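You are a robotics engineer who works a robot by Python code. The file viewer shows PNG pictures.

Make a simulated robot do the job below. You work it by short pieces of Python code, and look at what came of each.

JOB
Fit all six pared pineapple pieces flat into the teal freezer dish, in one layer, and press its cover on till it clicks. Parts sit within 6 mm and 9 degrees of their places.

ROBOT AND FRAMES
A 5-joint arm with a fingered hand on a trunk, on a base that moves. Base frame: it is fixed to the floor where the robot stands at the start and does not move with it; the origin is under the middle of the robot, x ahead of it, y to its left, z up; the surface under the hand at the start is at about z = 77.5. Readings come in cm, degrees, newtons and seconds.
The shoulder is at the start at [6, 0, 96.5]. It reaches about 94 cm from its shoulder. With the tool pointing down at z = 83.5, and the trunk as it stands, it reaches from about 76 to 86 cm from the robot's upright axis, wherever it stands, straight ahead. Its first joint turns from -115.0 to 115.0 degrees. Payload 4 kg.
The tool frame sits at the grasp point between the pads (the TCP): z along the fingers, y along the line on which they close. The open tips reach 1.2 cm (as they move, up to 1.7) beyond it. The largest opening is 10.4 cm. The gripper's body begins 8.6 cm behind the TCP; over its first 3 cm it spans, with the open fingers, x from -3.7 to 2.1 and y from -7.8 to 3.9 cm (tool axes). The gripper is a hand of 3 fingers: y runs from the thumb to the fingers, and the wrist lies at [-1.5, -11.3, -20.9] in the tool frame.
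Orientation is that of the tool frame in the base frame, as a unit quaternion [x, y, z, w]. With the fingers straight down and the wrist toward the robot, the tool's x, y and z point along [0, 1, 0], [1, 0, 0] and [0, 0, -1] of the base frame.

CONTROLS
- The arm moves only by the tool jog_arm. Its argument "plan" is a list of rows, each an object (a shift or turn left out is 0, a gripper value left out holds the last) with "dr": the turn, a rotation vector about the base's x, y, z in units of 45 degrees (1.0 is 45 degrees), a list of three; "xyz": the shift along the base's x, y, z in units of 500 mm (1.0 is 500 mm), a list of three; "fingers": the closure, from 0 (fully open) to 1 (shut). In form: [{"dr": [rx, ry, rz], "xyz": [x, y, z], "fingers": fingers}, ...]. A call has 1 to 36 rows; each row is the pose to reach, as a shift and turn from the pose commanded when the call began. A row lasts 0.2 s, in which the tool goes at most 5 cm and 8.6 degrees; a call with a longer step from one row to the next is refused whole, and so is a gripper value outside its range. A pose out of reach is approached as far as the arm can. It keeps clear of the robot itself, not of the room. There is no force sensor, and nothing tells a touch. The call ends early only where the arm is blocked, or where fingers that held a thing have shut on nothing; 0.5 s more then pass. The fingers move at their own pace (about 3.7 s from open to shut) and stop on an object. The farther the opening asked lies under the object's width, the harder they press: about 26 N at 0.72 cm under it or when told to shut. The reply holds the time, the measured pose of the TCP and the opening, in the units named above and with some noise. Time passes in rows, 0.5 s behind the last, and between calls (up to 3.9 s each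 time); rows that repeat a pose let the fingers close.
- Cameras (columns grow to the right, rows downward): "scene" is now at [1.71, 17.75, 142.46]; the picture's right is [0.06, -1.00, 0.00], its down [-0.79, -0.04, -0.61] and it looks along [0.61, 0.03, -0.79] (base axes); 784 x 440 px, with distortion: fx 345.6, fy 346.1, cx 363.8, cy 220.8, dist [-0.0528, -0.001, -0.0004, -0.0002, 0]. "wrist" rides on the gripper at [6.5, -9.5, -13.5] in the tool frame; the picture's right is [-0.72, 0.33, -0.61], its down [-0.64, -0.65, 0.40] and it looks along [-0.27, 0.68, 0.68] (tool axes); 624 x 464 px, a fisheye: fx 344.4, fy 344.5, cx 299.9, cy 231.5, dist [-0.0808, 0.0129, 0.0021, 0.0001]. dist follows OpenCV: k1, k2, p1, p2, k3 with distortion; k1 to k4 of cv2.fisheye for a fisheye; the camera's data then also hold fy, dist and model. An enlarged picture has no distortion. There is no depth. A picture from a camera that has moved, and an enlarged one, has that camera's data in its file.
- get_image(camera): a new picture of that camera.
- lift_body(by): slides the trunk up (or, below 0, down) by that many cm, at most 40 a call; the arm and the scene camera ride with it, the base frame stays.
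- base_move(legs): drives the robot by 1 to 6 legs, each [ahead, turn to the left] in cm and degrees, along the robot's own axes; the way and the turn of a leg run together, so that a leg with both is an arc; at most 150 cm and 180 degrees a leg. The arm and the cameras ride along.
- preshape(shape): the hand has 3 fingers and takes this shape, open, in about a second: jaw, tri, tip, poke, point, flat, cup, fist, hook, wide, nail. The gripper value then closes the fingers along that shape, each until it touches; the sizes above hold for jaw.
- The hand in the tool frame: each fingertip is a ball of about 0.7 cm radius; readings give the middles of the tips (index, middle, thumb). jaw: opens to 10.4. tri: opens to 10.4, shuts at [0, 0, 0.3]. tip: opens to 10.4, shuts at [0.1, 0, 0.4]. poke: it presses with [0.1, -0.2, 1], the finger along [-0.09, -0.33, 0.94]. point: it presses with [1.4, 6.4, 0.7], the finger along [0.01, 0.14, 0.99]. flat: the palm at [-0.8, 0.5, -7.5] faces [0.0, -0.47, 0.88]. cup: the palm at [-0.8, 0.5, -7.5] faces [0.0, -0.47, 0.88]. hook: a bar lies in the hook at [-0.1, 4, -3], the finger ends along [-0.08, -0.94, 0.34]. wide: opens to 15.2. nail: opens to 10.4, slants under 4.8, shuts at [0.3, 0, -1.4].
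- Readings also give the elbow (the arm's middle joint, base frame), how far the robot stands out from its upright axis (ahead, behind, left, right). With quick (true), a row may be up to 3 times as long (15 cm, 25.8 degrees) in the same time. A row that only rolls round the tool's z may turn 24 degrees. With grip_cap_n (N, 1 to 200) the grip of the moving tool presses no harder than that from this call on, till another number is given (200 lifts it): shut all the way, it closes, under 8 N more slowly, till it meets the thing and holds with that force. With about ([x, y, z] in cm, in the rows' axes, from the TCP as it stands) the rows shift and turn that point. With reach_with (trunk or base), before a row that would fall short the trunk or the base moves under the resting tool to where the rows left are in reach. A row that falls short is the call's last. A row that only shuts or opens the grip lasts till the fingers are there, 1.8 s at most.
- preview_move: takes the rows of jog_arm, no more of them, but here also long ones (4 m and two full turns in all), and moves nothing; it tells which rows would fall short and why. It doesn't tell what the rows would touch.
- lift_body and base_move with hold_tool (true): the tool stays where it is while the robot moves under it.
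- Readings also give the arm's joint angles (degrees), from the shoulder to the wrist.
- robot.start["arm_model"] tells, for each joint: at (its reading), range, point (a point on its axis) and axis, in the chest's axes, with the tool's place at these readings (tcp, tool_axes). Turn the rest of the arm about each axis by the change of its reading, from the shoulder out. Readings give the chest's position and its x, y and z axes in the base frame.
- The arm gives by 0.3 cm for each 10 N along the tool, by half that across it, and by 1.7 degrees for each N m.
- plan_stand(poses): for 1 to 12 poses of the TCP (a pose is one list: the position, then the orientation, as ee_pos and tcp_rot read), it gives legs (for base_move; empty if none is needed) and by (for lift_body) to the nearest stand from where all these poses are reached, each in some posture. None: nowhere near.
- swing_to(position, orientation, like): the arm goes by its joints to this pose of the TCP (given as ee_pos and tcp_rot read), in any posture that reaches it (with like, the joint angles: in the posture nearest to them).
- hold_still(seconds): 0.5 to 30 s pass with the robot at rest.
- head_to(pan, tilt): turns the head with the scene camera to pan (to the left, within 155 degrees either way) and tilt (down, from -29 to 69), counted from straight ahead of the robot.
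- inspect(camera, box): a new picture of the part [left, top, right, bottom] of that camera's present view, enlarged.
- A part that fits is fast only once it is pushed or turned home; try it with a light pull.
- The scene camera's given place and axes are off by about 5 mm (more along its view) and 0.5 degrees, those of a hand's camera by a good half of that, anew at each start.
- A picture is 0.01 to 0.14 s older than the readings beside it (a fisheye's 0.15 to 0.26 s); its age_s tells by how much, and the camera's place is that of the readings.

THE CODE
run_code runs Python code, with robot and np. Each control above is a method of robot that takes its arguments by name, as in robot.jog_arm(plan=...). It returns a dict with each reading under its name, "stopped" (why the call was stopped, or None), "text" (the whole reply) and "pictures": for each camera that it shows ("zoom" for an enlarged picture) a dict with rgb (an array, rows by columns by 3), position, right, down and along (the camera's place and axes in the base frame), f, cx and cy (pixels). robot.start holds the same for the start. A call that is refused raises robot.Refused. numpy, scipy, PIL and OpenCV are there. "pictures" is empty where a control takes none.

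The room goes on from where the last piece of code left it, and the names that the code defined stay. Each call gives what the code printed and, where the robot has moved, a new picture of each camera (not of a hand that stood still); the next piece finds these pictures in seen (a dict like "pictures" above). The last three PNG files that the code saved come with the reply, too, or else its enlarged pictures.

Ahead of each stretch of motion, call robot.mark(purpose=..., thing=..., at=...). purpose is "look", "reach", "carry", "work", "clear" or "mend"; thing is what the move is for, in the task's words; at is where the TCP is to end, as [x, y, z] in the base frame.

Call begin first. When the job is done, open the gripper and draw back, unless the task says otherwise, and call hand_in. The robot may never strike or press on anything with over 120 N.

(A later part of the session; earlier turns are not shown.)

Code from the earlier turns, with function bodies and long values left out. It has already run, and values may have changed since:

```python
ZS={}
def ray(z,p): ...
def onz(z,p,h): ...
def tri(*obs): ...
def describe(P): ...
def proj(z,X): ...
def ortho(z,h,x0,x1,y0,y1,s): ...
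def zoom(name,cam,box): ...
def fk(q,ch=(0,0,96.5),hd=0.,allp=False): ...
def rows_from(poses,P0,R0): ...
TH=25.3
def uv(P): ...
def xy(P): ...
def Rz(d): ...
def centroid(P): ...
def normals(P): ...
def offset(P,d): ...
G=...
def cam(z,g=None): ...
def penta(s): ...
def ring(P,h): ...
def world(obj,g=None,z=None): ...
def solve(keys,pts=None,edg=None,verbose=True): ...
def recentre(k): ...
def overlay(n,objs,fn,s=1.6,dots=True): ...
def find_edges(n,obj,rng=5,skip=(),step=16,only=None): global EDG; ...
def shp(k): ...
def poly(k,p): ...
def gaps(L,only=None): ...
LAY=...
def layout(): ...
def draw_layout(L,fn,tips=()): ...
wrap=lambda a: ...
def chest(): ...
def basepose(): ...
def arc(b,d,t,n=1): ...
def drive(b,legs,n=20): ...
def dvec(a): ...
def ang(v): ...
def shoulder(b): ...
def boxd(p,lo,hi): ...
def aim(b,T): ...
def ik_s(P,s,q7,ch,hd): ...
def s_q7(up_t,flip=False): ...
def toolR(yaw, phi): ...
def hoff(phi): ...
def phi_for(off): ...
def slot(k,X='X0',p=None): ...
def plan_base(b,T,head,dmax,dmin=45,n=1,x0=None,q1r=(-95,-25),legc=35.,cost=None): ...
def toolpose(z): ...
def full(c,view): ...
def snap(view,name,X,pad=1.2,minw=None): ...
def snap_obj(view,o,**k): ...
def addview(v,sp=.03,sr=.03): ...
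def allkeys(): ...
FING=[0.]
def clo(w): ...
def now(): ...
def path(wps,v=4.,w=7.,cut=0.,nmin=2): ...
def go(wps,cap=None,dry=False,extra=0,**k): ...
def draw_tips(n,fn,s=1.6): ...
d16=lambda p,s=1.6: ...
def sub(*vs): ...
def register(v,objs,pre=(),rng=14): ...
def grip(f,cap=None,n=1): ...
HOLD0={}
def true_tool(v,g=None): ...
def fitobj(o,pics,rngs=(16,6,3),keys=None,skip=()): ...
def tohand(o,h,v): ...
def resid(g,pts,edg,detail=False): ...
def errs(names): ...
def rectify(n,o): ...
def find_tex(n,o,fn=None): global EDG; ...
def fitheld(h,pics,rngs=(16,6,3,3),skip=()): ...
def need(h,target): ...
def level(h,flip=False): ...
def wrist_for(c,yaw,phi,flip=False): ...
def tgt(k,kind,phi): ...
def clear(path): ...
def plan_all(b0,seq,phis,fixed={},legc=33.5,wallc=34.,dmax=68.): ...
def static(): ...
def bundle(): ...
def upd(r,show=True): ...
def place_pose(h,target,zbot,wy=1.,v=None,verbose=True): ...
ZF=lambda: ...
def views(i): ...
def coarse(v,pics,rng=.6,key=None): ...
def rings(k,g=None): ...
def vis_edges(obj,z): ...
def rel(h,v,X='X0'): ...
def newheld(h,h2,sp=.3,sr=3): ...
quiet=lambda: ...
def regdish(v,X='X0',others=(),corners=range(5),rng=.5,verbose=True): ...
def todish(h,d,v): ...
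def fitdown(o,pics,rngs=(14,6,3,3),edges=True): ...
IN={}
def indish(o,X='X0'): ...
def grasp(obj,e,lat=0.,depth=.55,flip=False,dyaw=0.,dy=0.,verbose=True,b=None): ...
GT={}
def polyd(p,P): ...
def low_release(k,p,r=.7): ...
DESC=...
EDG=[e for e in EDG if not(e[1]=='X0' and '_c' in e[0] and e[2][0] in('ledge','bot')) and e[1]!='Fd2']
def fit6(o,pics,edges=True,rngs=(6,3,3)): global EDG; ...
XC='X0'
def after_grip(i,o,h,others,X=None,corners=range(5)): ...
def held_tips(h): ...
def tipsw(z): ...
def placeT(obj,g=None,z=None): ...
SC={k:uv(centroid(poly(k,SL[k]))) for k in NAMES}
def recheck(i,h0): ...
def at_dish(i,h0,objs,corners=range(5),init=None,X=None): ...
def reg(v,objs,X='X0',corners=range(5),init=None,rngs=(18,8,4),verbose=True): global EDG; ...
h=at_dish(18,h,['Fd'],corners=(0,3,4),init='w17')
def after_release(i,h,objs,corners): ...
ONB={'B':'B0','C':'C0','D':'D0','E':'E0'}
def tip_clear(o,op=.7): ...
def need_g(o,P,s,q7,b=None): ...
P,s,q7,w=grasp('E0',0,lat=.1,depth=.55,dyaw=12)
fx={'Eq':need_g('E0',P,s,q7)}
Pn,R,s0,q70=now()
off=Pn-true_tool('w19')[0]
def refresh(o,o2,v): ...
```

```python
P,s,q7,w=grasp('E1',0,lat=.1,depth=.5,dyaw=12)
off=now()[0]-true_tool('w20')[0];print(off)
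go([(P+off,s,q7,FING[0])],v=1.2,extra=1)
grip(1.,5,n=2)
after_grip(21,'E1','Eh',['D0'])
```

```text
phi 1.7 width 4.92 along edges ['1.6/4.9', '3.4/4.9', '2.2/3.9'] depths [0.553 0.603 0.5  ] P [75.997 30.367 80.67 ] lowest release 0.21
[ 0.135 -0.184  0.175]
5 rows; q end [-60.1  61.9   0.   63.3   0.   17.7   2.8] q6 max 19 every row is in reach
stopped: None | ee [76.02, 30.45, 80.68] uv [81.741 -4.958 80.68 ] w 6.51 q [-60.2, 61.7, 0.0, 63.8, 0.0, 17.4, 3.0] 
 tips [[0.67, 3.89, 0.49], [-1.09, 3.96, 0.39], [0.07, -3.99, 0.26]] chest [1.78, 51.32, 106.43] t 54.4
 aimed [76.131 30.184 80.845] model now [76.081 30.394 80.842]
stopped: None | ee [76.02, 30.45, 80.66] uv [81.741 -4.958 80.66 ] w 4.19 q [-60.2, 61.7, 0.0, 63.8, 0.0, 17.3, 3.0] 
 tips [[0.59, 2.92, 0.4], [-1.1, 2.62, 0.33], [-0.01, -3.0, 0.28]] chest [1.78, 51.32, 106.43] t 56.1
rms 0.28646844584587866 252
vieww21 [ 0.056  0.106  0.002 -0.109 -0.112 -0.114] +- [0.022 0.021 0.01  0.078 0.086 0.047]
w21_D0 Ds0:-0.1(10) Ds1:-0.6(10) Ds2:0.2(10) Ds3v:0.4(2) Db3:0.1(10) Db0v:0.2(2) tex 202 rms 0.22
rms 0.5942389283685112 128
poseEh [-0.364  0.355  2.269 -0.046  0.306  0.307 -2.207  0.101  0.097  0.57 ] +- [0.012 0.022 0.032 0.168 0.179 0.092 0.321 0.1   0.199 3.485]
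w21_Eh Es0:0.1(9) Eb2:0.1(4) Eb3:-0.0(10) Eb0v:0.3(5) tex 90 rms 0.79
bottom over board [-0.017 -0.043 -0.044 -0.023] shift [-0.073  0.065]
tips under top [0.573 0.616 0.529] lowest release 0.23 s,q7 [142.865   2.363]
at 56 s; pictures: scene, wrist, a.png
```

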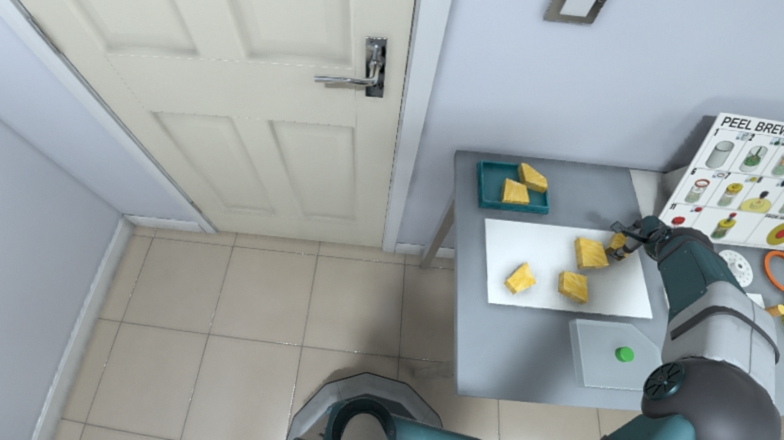

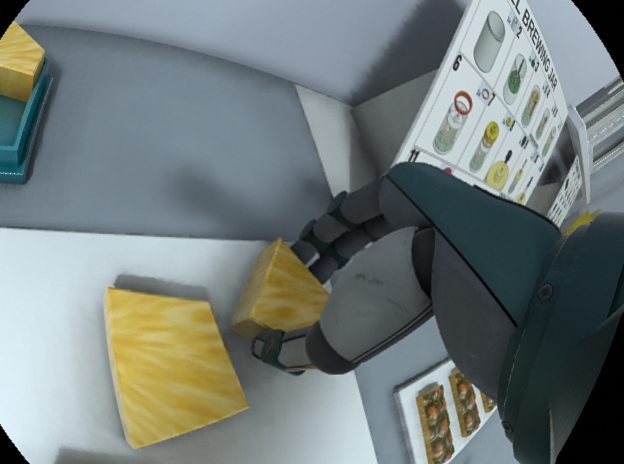

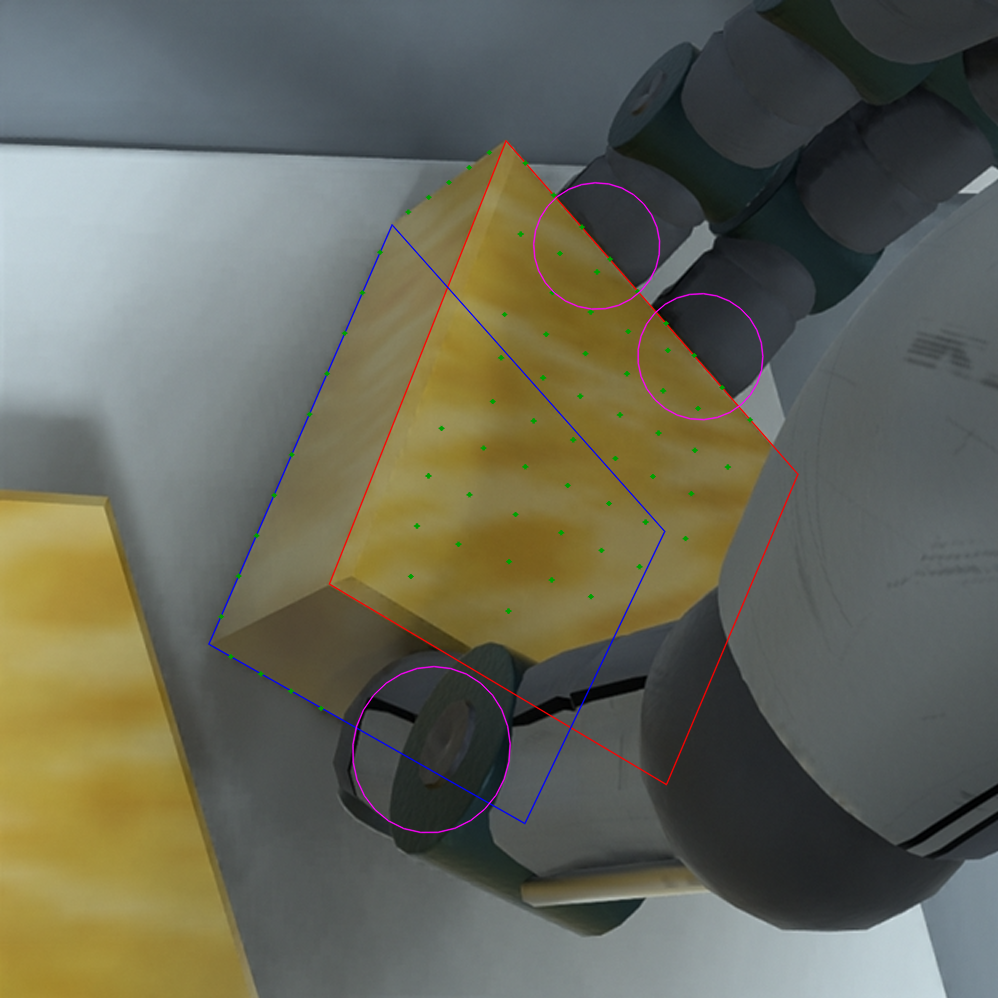

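```python
Pn,R,s0,q70=now();b=basepose();Pl=np.array([*xy(shoulder(b)+71*dvec(b[2]+87)),86.7])
robot.mark(purpose='carry',thing=DESC['E'],at=[*xy(SC['E']).round(1).tolist(),81.2])
go([(Pn+[0,0,4.2],s0,q70,1),(Pl,s0,q70,1)],v=3.2,cut=.4,extra=0)
h=recheck(22,'Eh');fx={'Eq':need(h,slot('E'))};print(fx)
L,ph=plan_all(basepose(),[([[3,-12],[11,15]],['Eq'])],{},fx,legc=32.8)
assert np.abs(G['pose'+h][:3]-G['poseEh'][:3]).max()<.3 and abs(L[:,0]).sum()<22
upd(robot.base_move(legs=L.round(1).tolist()));print(basepose(),[c[0] for c in clear(basepose()[None])])
print(fx['Eq'][1],aim(basepose(),fx['Eq'][0]))
a=place_pose(h,slot('E'),ZF()+.3,wy=2)
```

```text
13 rows; q end [-85.6  50.4   0.   75.3   0.   17.1   3. ] q6 max 20 every row is in reach
stopped: None | ee [72.49, 62.16, 86.56] uv [92.102 25.219 86.56 ] w 4.2 q [-85.5, 50.6, 0.0, 75.2, 0.0, 17.1, 2.5] 
 tips [[0.59, 2.92, 0.4], [-1.1, 2.62, 0.33], [-0.15, -3.0, 0.35]] chest [1.78, 51.33, 106.43] t 59.1
 aimed [72.487 62.369 86.7  ] model now [72.521 62.183 86.527]
rms 0.5476639874752096 126
poseEh22 [-0.345  0.302  2.259  0.356  1.156 -0.549 -2.763  0.101  0.1   -3.617] +- [0.012 0.021 0.031 0.179 0.192 0.096 0.321 0.1   0.199 2.898]
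w22_Eh22 Es0:0.1(9) Eb2:0.2(4) Eb3:-0.1(10) Eb0v:0.2(5) tex 88 rms 0.72
{'Eq': (array([80.887, 23.397]), np.float64(-5.733100612474715))}
cost 20.55538460922385
[[0.8, -18.7], [10.0, 14.5]] -> [  19.9   35.5 -102.8] clear [32.8 26.7 83.1]
     Eq head -5.7 (want -5.7) dist 62.6 q1 -97.0 phi 0.0
stopped: None | ee [73.98, 45.88, 86.53] uv [86.491  9.863 86.53 ] w 4.16 q [-85.5, 50.5, 0.0, 75.2, 0.0, 17.1, 2.6] 
 tips [[0.59, 2.92, 0.4], [-1.1, 2.62, 0.33], [-0.15, -3.0, 0.35]] chest [2.61, 40.57, 106.45] t 61.6
[  19.698   35.563 -103.037] [np.float64(33.040749660757115), np.float64(27.09386885537658), np.float64(86.90243602776697)]
-5.733100612474715 (np.float64(-5.7707631983477565), np.float64(62.861463852081194), np.float64(-97.26641045257472))
place q [-97.3  61.8  63.2  17.5   0.9] tilt(u,v) [-0.027  0.003] yaw err -0.00
at 62 s; pictures: scene, wrist, a.png
```

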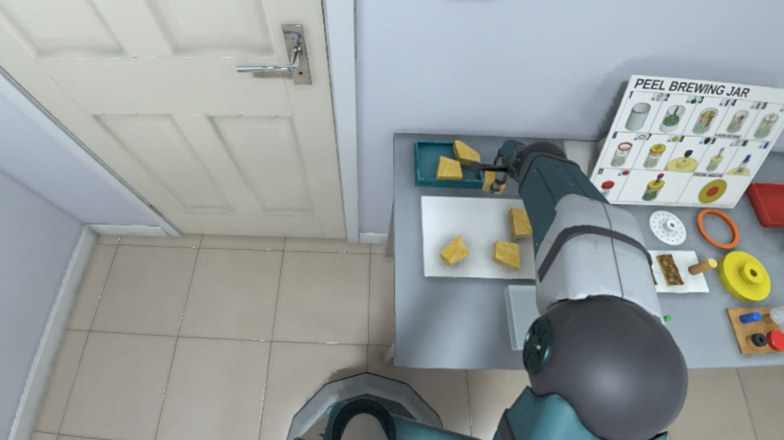

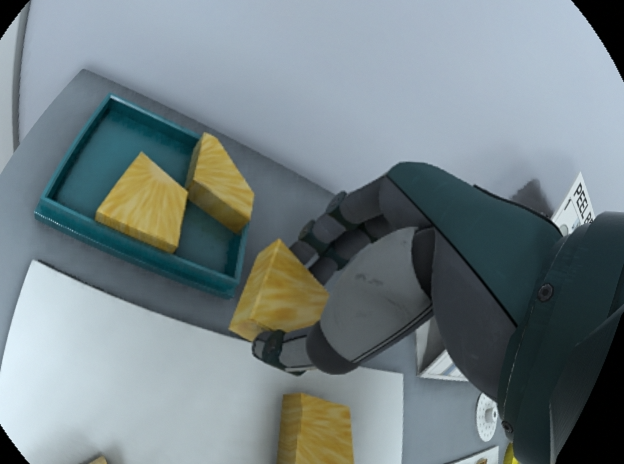

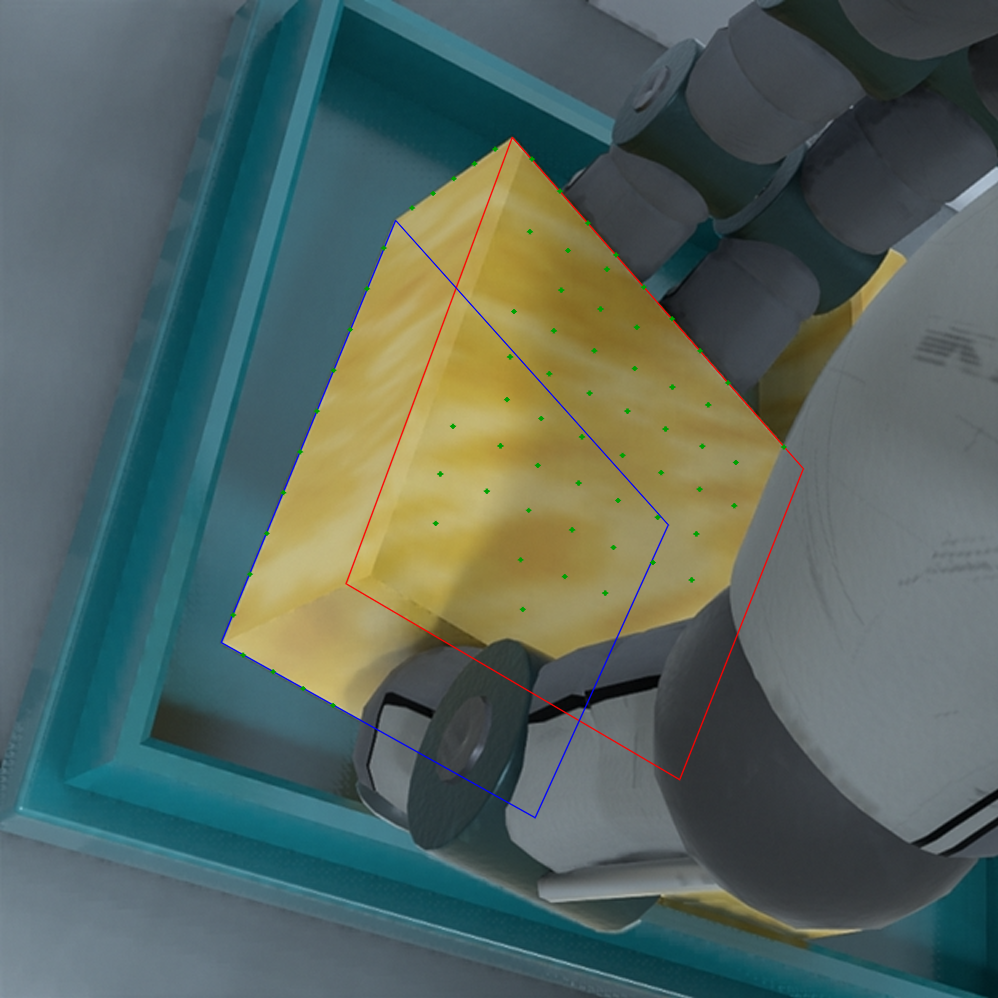

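```python
h=recheck(23,h);reg('w23',['Fd','Ad'],corners=(0,3,4));fit6('Ad',['w23_Ad']);fit6('Fd',['w23_Fd'])
a=place_pose(h,slot('E',p=LAY['E']+[.3,-1.2,0]),ZF()+4.3,wy=2,v='w23');b=place_pose(h,slot('E',p=LAY['E']+[.7,-.1,0]),ZF()+3.1,wy=2,v='w23')
go([(*a,1),(*b,1)],v=2.6,cut=.5,extra=3)
h=recheck(24,h);n=snap_obj('w24','X0',pad=1.08);G['vieww24'][:3]=G['vieww23'][:3];overlay(n,['X0',h,'Fd','Ad'],'b.png',1.8)
```

```text
rms 0.5670983985520793 130
poseEh23 [-0.385  0.328  2.291 -0.229  0.022 -0.41  -2.465  0.099  0.099 -5.001] +- [0.012 0.022 0.032 0.161 0.163 0.09  0.315 0.1   0.199 3.161]
w23_Eh23 Es0:0.2(10) Eb2:0.1(4) Eb3:-0.0(10) Eb0v:0.0(5) tex 91 rms 0.73
rms 0.5673678554931774 456
vieww23 [ 0.151  0.107  0.018  0.141  0.242 -0.052] +- [0.01  0.009 0.006 0.018 0.025 0.013]
w23_c0 Xo0:-0.7(5) Xf0:-1.1(5) Xi0:-0.9(5) Xo4:0.0(7) Xf4:0.6(5) Xi4:-0.0(7) 
w23_c3 Xo2:-0.3(5) Xf2:-1.4(4) Xi2:-0.3(5) Xo3:2.3(2) Xc2:-0.3(5) Xc3:2.2(2) 
w23_c4 Xo3:-0.8(3) Xo4:-0.0(8) Xf4:0.3(5) Xi4:-0.2(8) 
w23_Fd Fs0:-0.3(9) Fs1:0.0(9) Fs2v:0.3(3) Fb3v:-0.1(2) Fs3:0.0(10) tex 166 rms 0.29
w23_Ad Ab1v:-0.7(5) At1:0.6(4) As2:0.7(10) As3:0.2(7) As4v:-0.2(3) Ab4:-1.0(9) tex 132 rms 0.54
rms 0.3833560599488219 174
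poseAs [82.598 54.336 78.628  0.173  0.026 60.626] +- [0.014 0.005 0.014 0.098 0.081 0.065]
w23_Ad Ab1v:-0.7(5) At1:0.6(4) As2:0.7(10) As3:0.2(7) As4v:-0.2(3) Ab4:-1.0(9) Ab1v:0.4(5) At1:0.2(4) As2:0.3(10) As3:0.2(7) As4v:0.5(3) Ab4:-0.0(9) tex 262 rms 0.48
bottom over floor [0.059 0.05  0.047 0.045 0.051]
As off place [ 0.042 -0.017] yaw 0.48 {'Aw0': array([0.051, 0.033]), 'Aw1': array([ 0.042, -0.001]), 'Aw2': array([0.037, 0.019])}
rms 0.38816448771740647 204
poseFs [ 75.55   56.23   78.668  -0.162   0.212 -76.383] +- [0.01  0.006 0.012 0.091 0.113 0.046]
w23_Fd Fs0:-0.3(9) Fs1:0.0(9) Fs2v:0.3(3) Fb3v:-0.1(2) Fs3:0.0(10) Fs0:0.1(9) Fs1:0.0(9) Fs2v:-0.0(2) Fb3v:-0.0(2) Fs3:0.2(10) tex 332 rms 0.38
bottom over floor [0.091 0.075 0.083 0.108]
Fs off place [-0.022  0.003] yaw -0.01 {'Fw3': array([0.044, 0.044])}
place q [-96.4  58.4  62.   22.5   0. ] tilt(u,v) [-1.528  0.19 ] yaw err -0.27
place q [-97.2  60.1  60.9  21.9   0.9] tilt(u,v) [-0.992  0.107] yaw err -0.17
11 rows; q end [-97.2  60.1   0.   60.9   0.   21.9   0.9] q6 max 22 every row is in reach
stopped: None | ee [73.96, 61.3, 83.99] uv [93.063 23.813 83.99 ] w 4.25 q [-97.2, 60.0, 0.0, 61.2, 0.0, 21.9, 1.0] 
 tips [[0.59, 2.92, 0.4], [-1.1, 2.62, 0.33], [-0.08, -3.05, 0.34]] chest [2.6, 40.6, 106.45] t 64.1
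 aimed [74.058 61.185 84.18 ] model now [73.906 61.2   84.1  ]
rms 0.5649539420606897 125
poseEh24 [-0.369  0.326  2.299  0.18   0.317 -0.132 -2.258  0.1    0.097 -3.421] +- [0.012 0.022 0.032 0.163 0.16  0.091 0.325 0.1   0.199 3.418]
w24_Eh24 Es0:0.2(10) Eb2:0.1(4) Eb3:-0.0(10) Eb0v:0.1(5) tex 86 rms 0.73
at 64 s; pictures: scene, wrist, a.png, b.png
```

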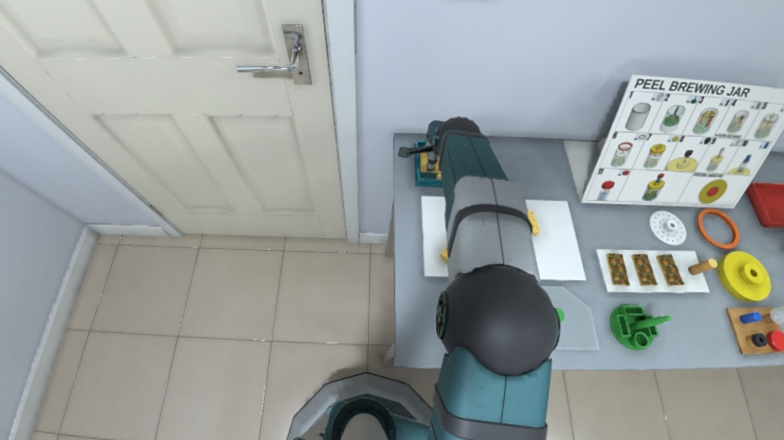

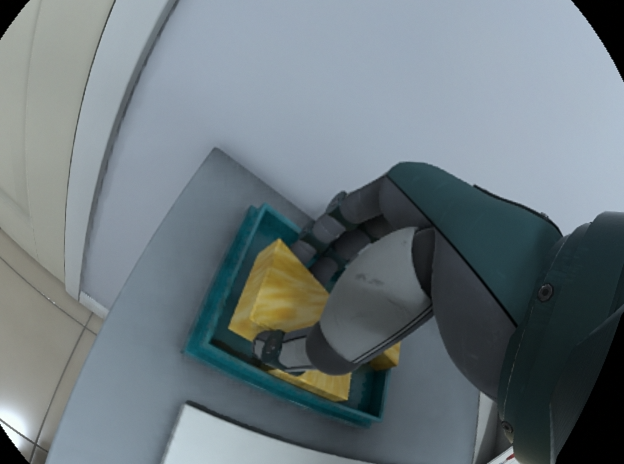

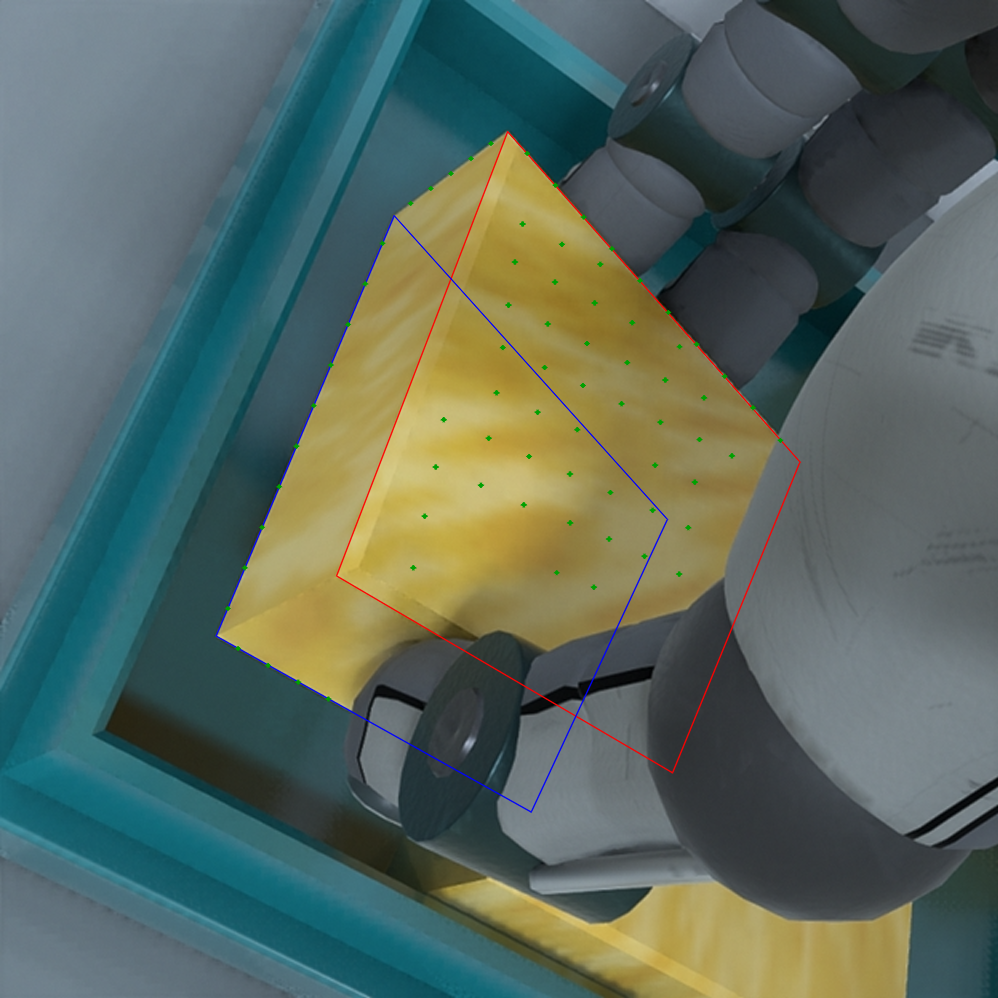

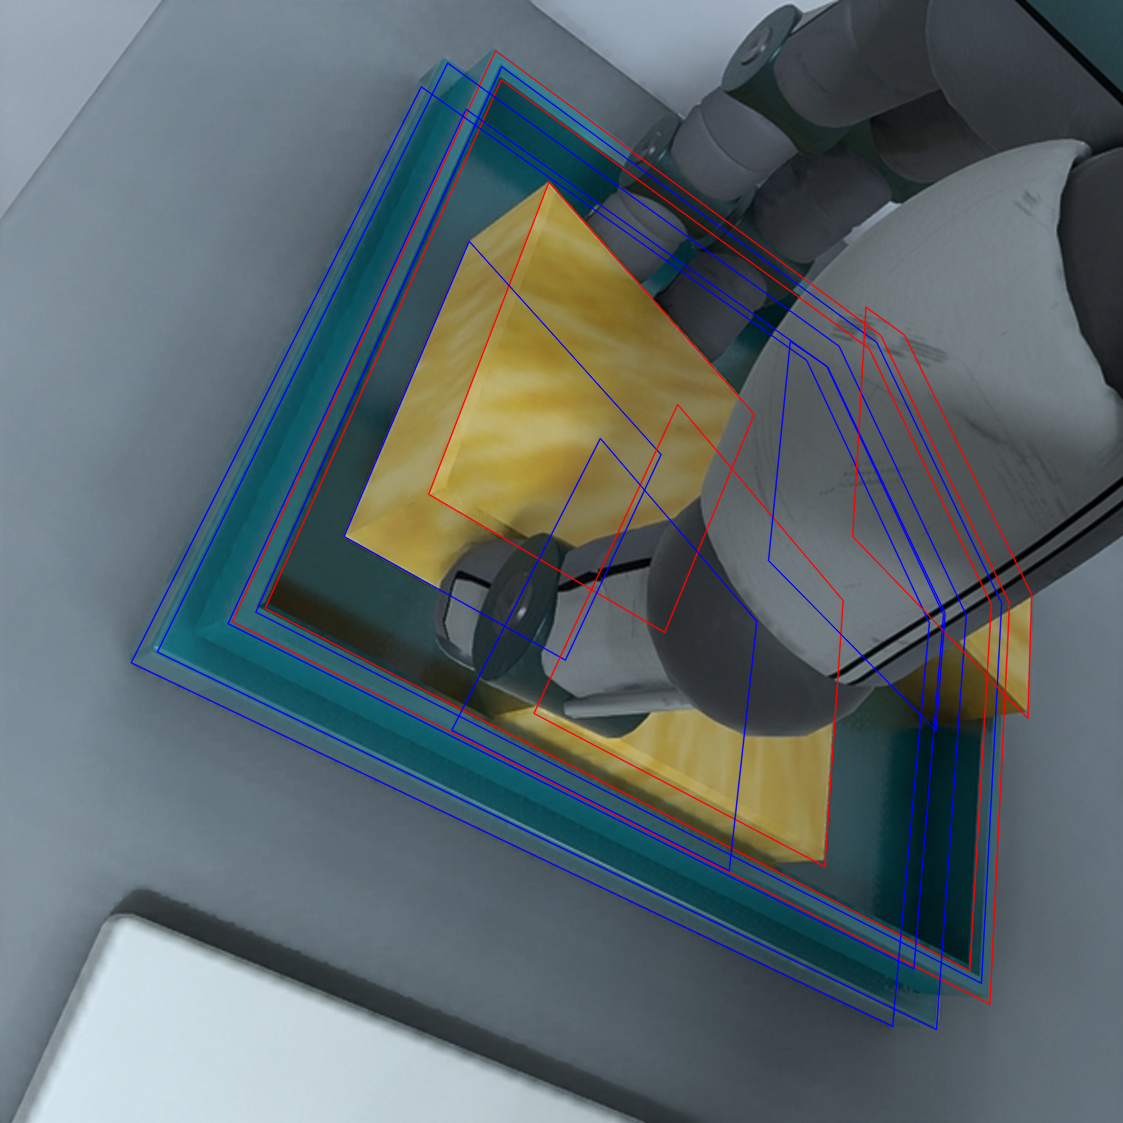

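```python
n=reg('w24',['Fd','Ad'],corners=(0,3,4),rngs=(10,5));q=rel(h,'w24');print(gaps({**IN,'E':q},'E'));overlay(n,['X0',h,'Fd'],'b.png',1.8);overlay('w24_c4',['X0'],'a.png');overlay('w24_c0',['X0'],'c.png')
```

```text
rms 0.6450223512689625 103
vieww24 [ 0.084  0.052  0.058  0.029  0.007 -0.041] +- [0.01  0.007 0.015 0.015 0.037 0.013]
w24_c0 Xo0:-0.0(4) Xi0:-0.0(3) Xo4:-0.2(4) Xc0:-0.2(2) Xc4:-0.1(3) Xi4:0.1(3) 
w24_c3 Xo2:-0.2(7) Xi2:-0.1(6) Xo3:0.4(4) 
w24_c4 Xo3:-0.1(2) Xo4:0.3(2) Xc3:-0.0(2) Xi3:-0.0(2) Xc4:0.0(3) Xi4:0.0(3) 
w24_Fd Fs1:0.4(5) Fs2v:0.4(4) tex 18 rms 0.42
w24_Ad At3:0.4(8) As4v:-1.9(6) tex 6 rms 0.99
held: off place [ 0.527 -0.043] yaw -0.54 height 3.09 lean(u,v) [0.498 0.793]
{'Ew3': array([0.578, 0.614]), 'Ew4': array([0.074, 0.131]), 'EF': array([0.197, 0.147])}
at 64 s; pictures: b.png, a.png, c.png
```

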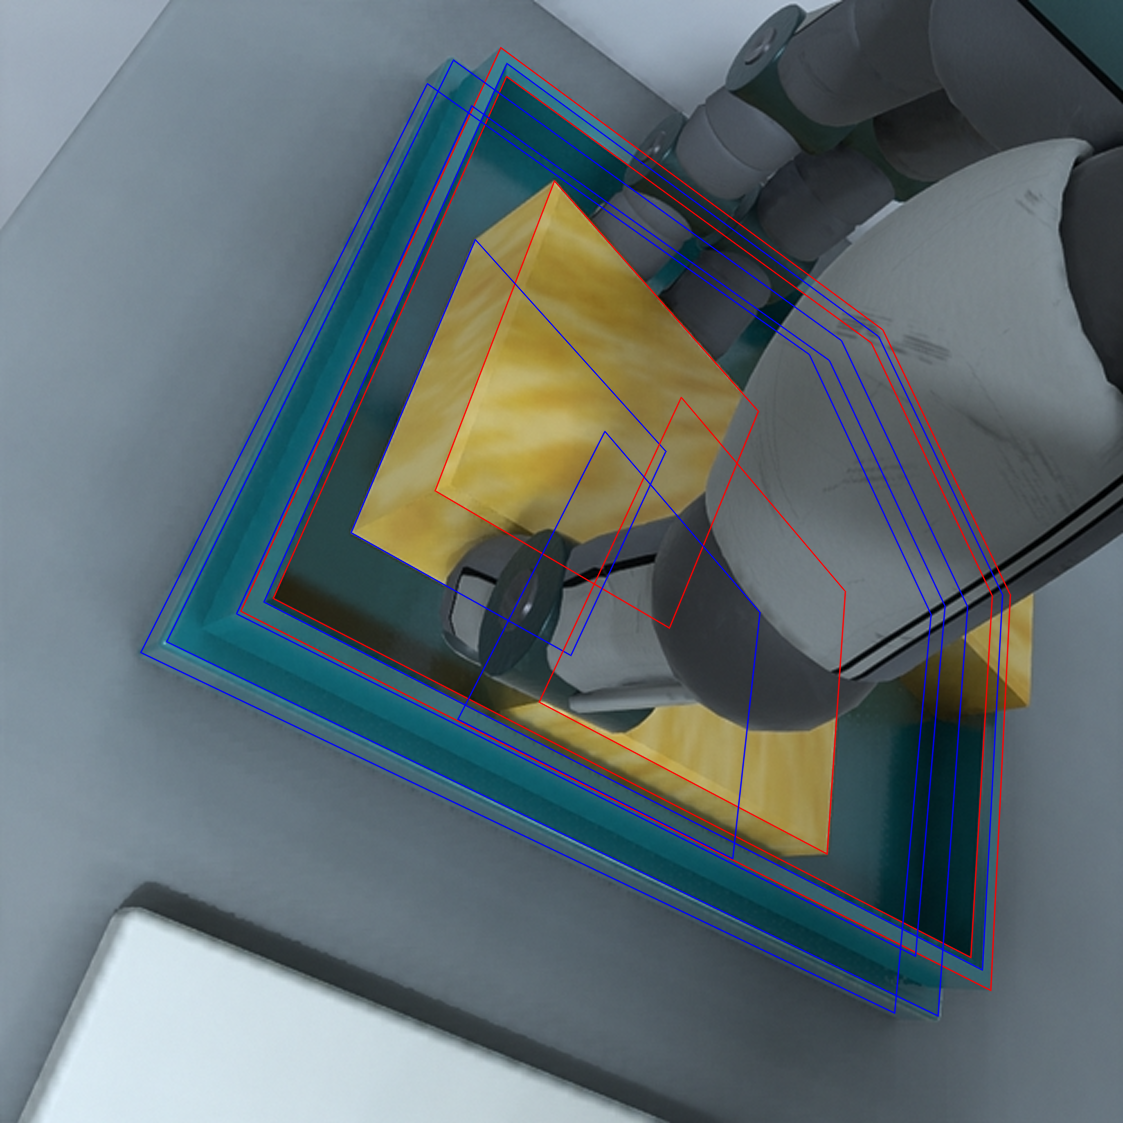

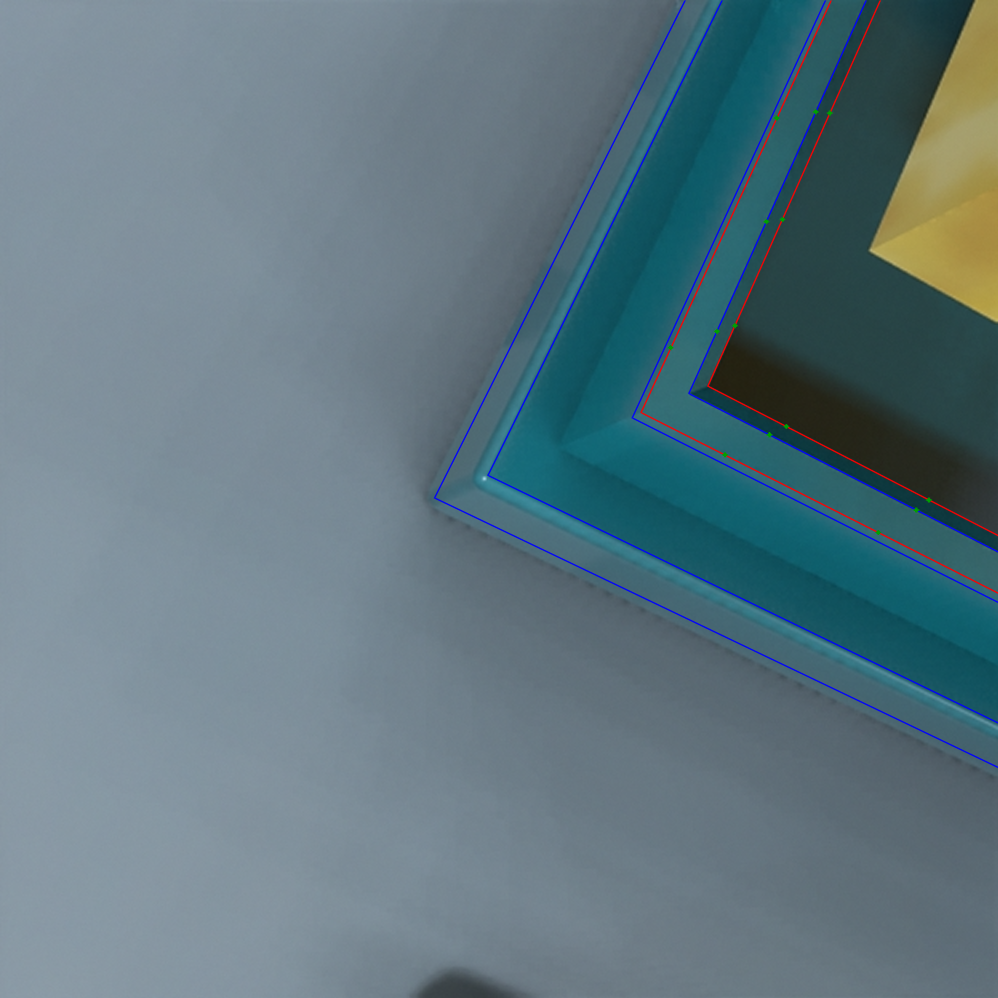

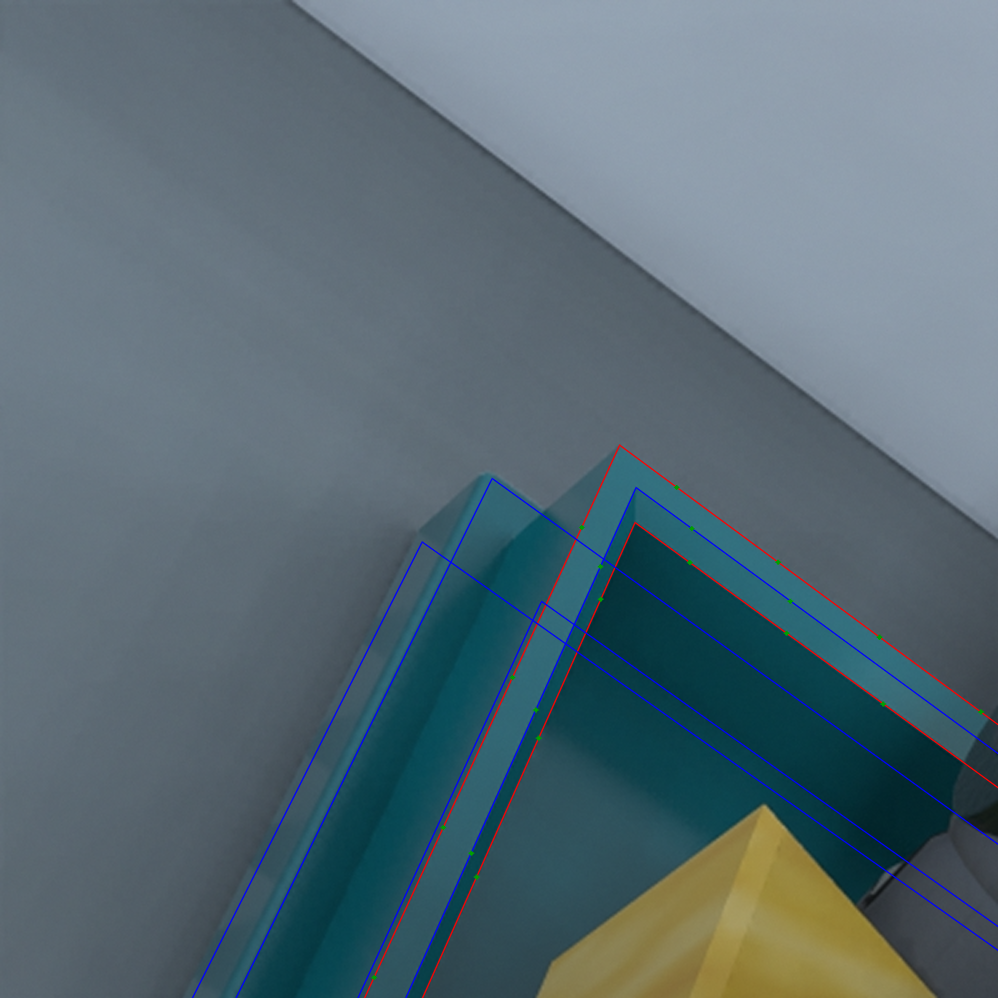

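```python
a=place_pose(h,slot('E',p=LAY['E']+[.55,-.07,0]),ZF()+1.2,wy=1.3,v='w24');b=place_pose(h,slot('E',p=LAY['E']+[.1,-.02,0]),ZF()+.5,wy=1.3,v='w24')
go([(*a,1),(*b,1)],v=.6,cut=.4,extra=3)
h=at_dish(25,h,['Fd','Ad'],corners=(0,3,4),init='w24');held_tips(h)
```

```text
place q [-97.2  61.7  61.4  19.6   0.8] tilt(u,v) [-0.949  0.099] yaw err -0.40
place q [-97.2  61.5  63.   18.2   0.8] tilt(u,v) [-0.948  0.099] yaw err -0.40
10 rows; q end [-97.2  61.5   0.   63.    0.   18.2   0.8] q6 max 22 every row is in reach
stopped: None | ee [73.64, 61.1, 81.52] uv [92.688 23.769 81.52 ] w 4.25 q [-97.2, 61.5, 0.0, 63.1, 0.0, 18.0, 1.0] 
 tips [[0.59, 2.92, 0.4], [-1.1, 2.62, 0.33], [-0.08, -3.05, 0.34]] chest [2.6, 40.6, 106.45] t 66.8
 aimed [73.493 61.034 81.507] model now [73.503 61.065 81.489]
rms 0.6540964969973913 110
poseEh25 [-0.366  0.325  2.29   0.112  0.324 -0.114 -2.43   0.101  0.097 -1.901] +- [0.032 0.048 0.046 0.586 0.354 0.162 0.755 0.1   0.2   8.349]
w25_Eh25 Es0:0.1(9) Eb0v:0.1(4) tex 87 rms 0.82
rms 0.8764307172796917 93
vieww25 [ 0.215 -0.127 -0.135  0.238 -0.004 -0.057] +- [0.016 0.013 0.018 0.019 0.053 0.03 ]
w25_c0 Xo0:-0.0(3) Xf0:-0.1(3) Xi0:-0.2(3) Xc0:-0.4(3) Xi4:-0.3(3) 
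w25_c3 Xo2:-0.4(6) Xi2:-0.4(6) Xo3:-0.3(4) 
w25_c4 Xi4:0.7(3) 
w25_Fd Ft1:1.2(6) Fs2v:0.4(5) tex 14 rms 0.84
w25_Ad At3:0.8(8) As4v:-0.4(6) Ab4:-0.0(2) tex 12 rms 0.44
held: off place [ 0.199 -0.179] yaw -0.65 height 0.35 lean(u,v) [-0.19   0.728]
{'Ew3': array([0.247, 0.29 ]), 'Ew4': array([0.205, 0.272]), 'EF': array([ 0.007, -0.054])}
tips under top [0.545 0.589 0.517] lowest release 0.22 s,q7 [142.72    2.328]
at 67 s; pictures: scene, wrist, a.png, b.png
```

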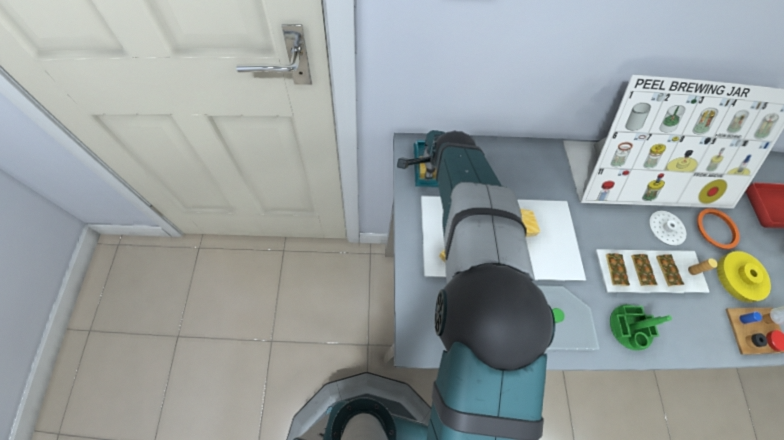

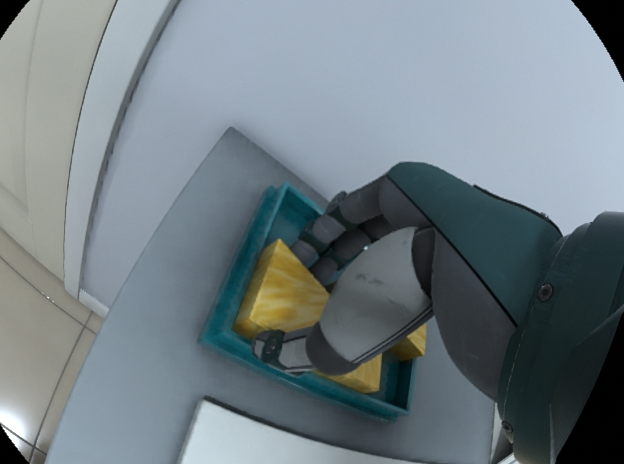

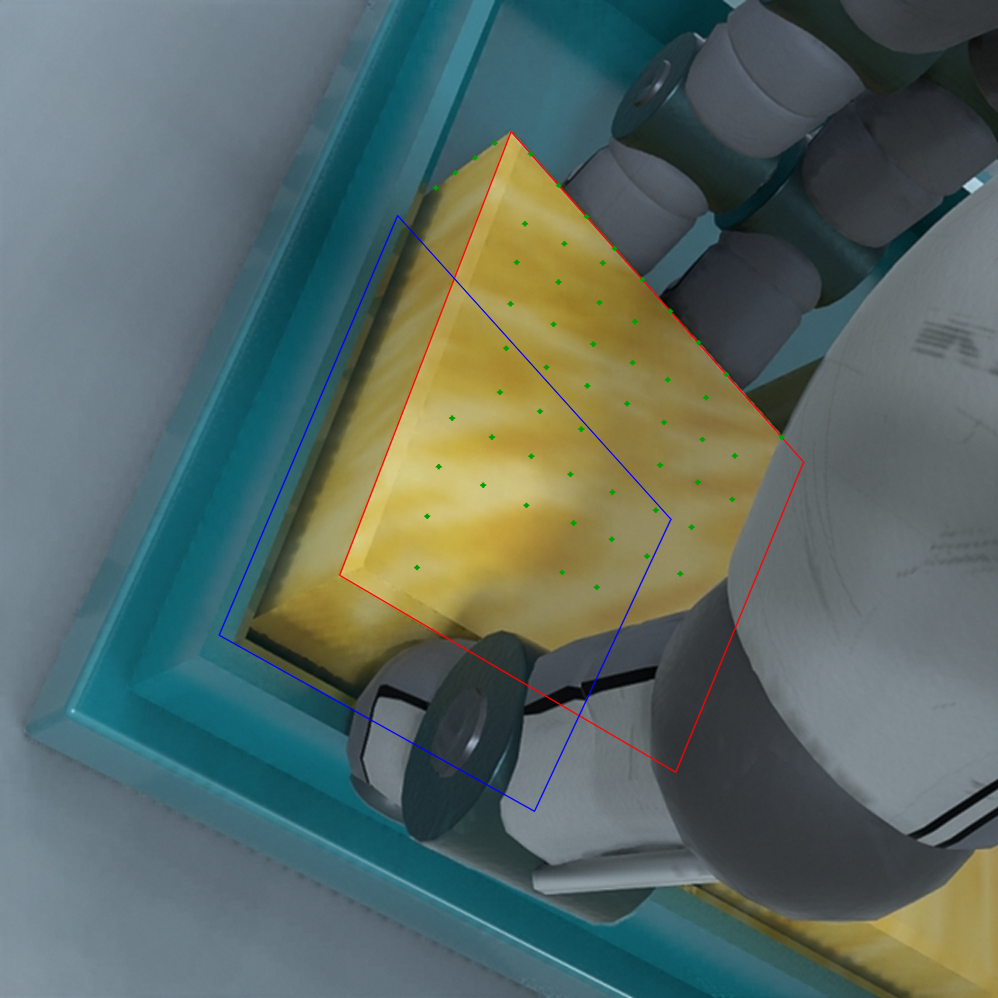

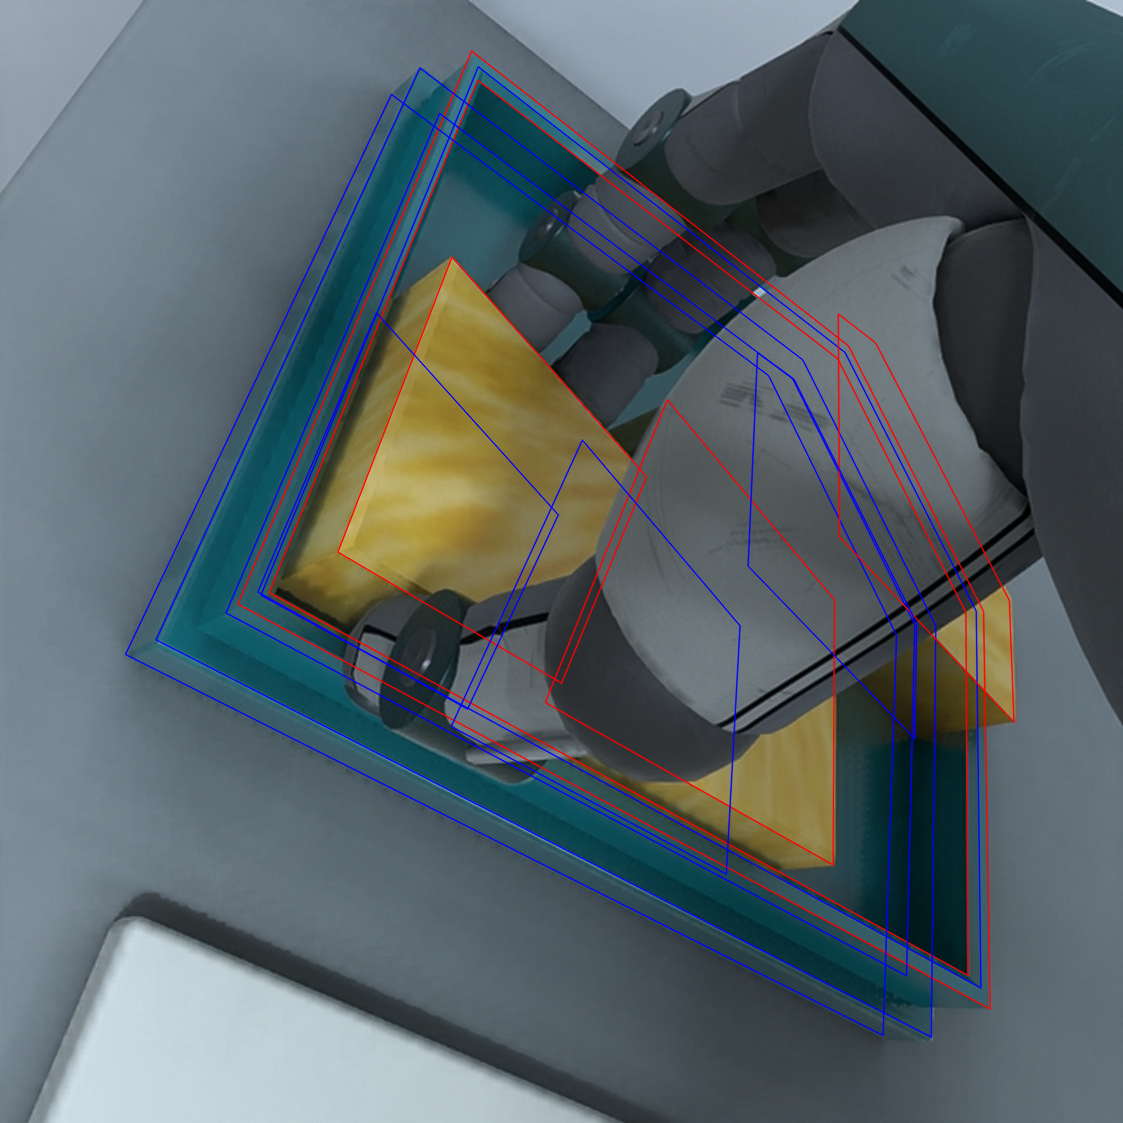

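```python
def rereg(v,X=None,d=.13):
    global EDG
    X=X or XC;CN=[n for n in ZS if n.startswith(v+'_c')];keep=[e for e in sub(v) if e[1][1]!='h' and e[0] not in CN];g0=G['view'+v].copy();best=None
    for s in [g0,np.zeros(6)]+[np.r_[g0[:3]+xy(d*np.array(a)),0,0,0] for a in[(1,0,0),(-1,0,0),(0,1,0),(0,-1,0),(0,1,1),(0,-1,-1),(-1,1,1),(1,-1,-1),(0,0,1),(0,0,-1)]]:
        G['view'+v]=s.copy()
        for r in (7,5,3):
            for c in CN: find_edges(c,X,rng=r,step=8,only=('out','in','ct','floor'))
            E=[e[:5]+(.4,) for e in EDG if e[0] in CN];solve(['view'+v],[],E+keep,verbose=False)
        sc=(np.abs(resid(G,[],E))<1.5).sum() if E else 0
        if best is None or sc>best[0]: best=(sc,G['view'+v].copy(),E)
    G['view'+v]=best[1];EDG=[e for e in EDG if e[0] not in CN]+best[2];print('inliers',best[0],best[1]);errs(CN+sorted({e[0] for e in keep}))
rereg('w25');q=rel(h,'w25');print(gaps({**IN,'E':q},'E'));overlay('w25_c4',['X0',h],'a.png')
```

```text
inliers 47 [ 0.158  0.003 -0.054  0.087  0.112 -0.078]
w25_c0 Xo0:0.2(3) Xf0:-0.9(3) Xi0:0.1(3) Xo4:-0.2(3) Xc0:-0.1(3) Xc4:-0.1(3) Xi4:0.1(3) 
w25_c3 Xo2:0.1(6) Xf2:2.6(2) Xi2:-0.3(6) Xo3:1.1(4) 
w25_c4 Xo3:2.6(2) Xo4:0.0(3) Xc4:-0.0(3) Xi4:-0.0(3) 
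w25_Ad At3:0.6(8) As4v:-1.1(6) Ab4:0.2(2) tex 12 rms 0.77
w25_Fd Ft1:-0.0(6) Fs2v:0.2(5) tex 14 rms 0.32
held: off place [ 0.154 -0.064] yaw -0.67 height 0.42 lean(u,v) [-0.019  0.814]
{'Ew3': array([0.202, 0.246]), 'Ew4': array([0.089, 0.158]), 'EF': array([0.112, 0.049])}
at 67 s; pictures: a.png
```

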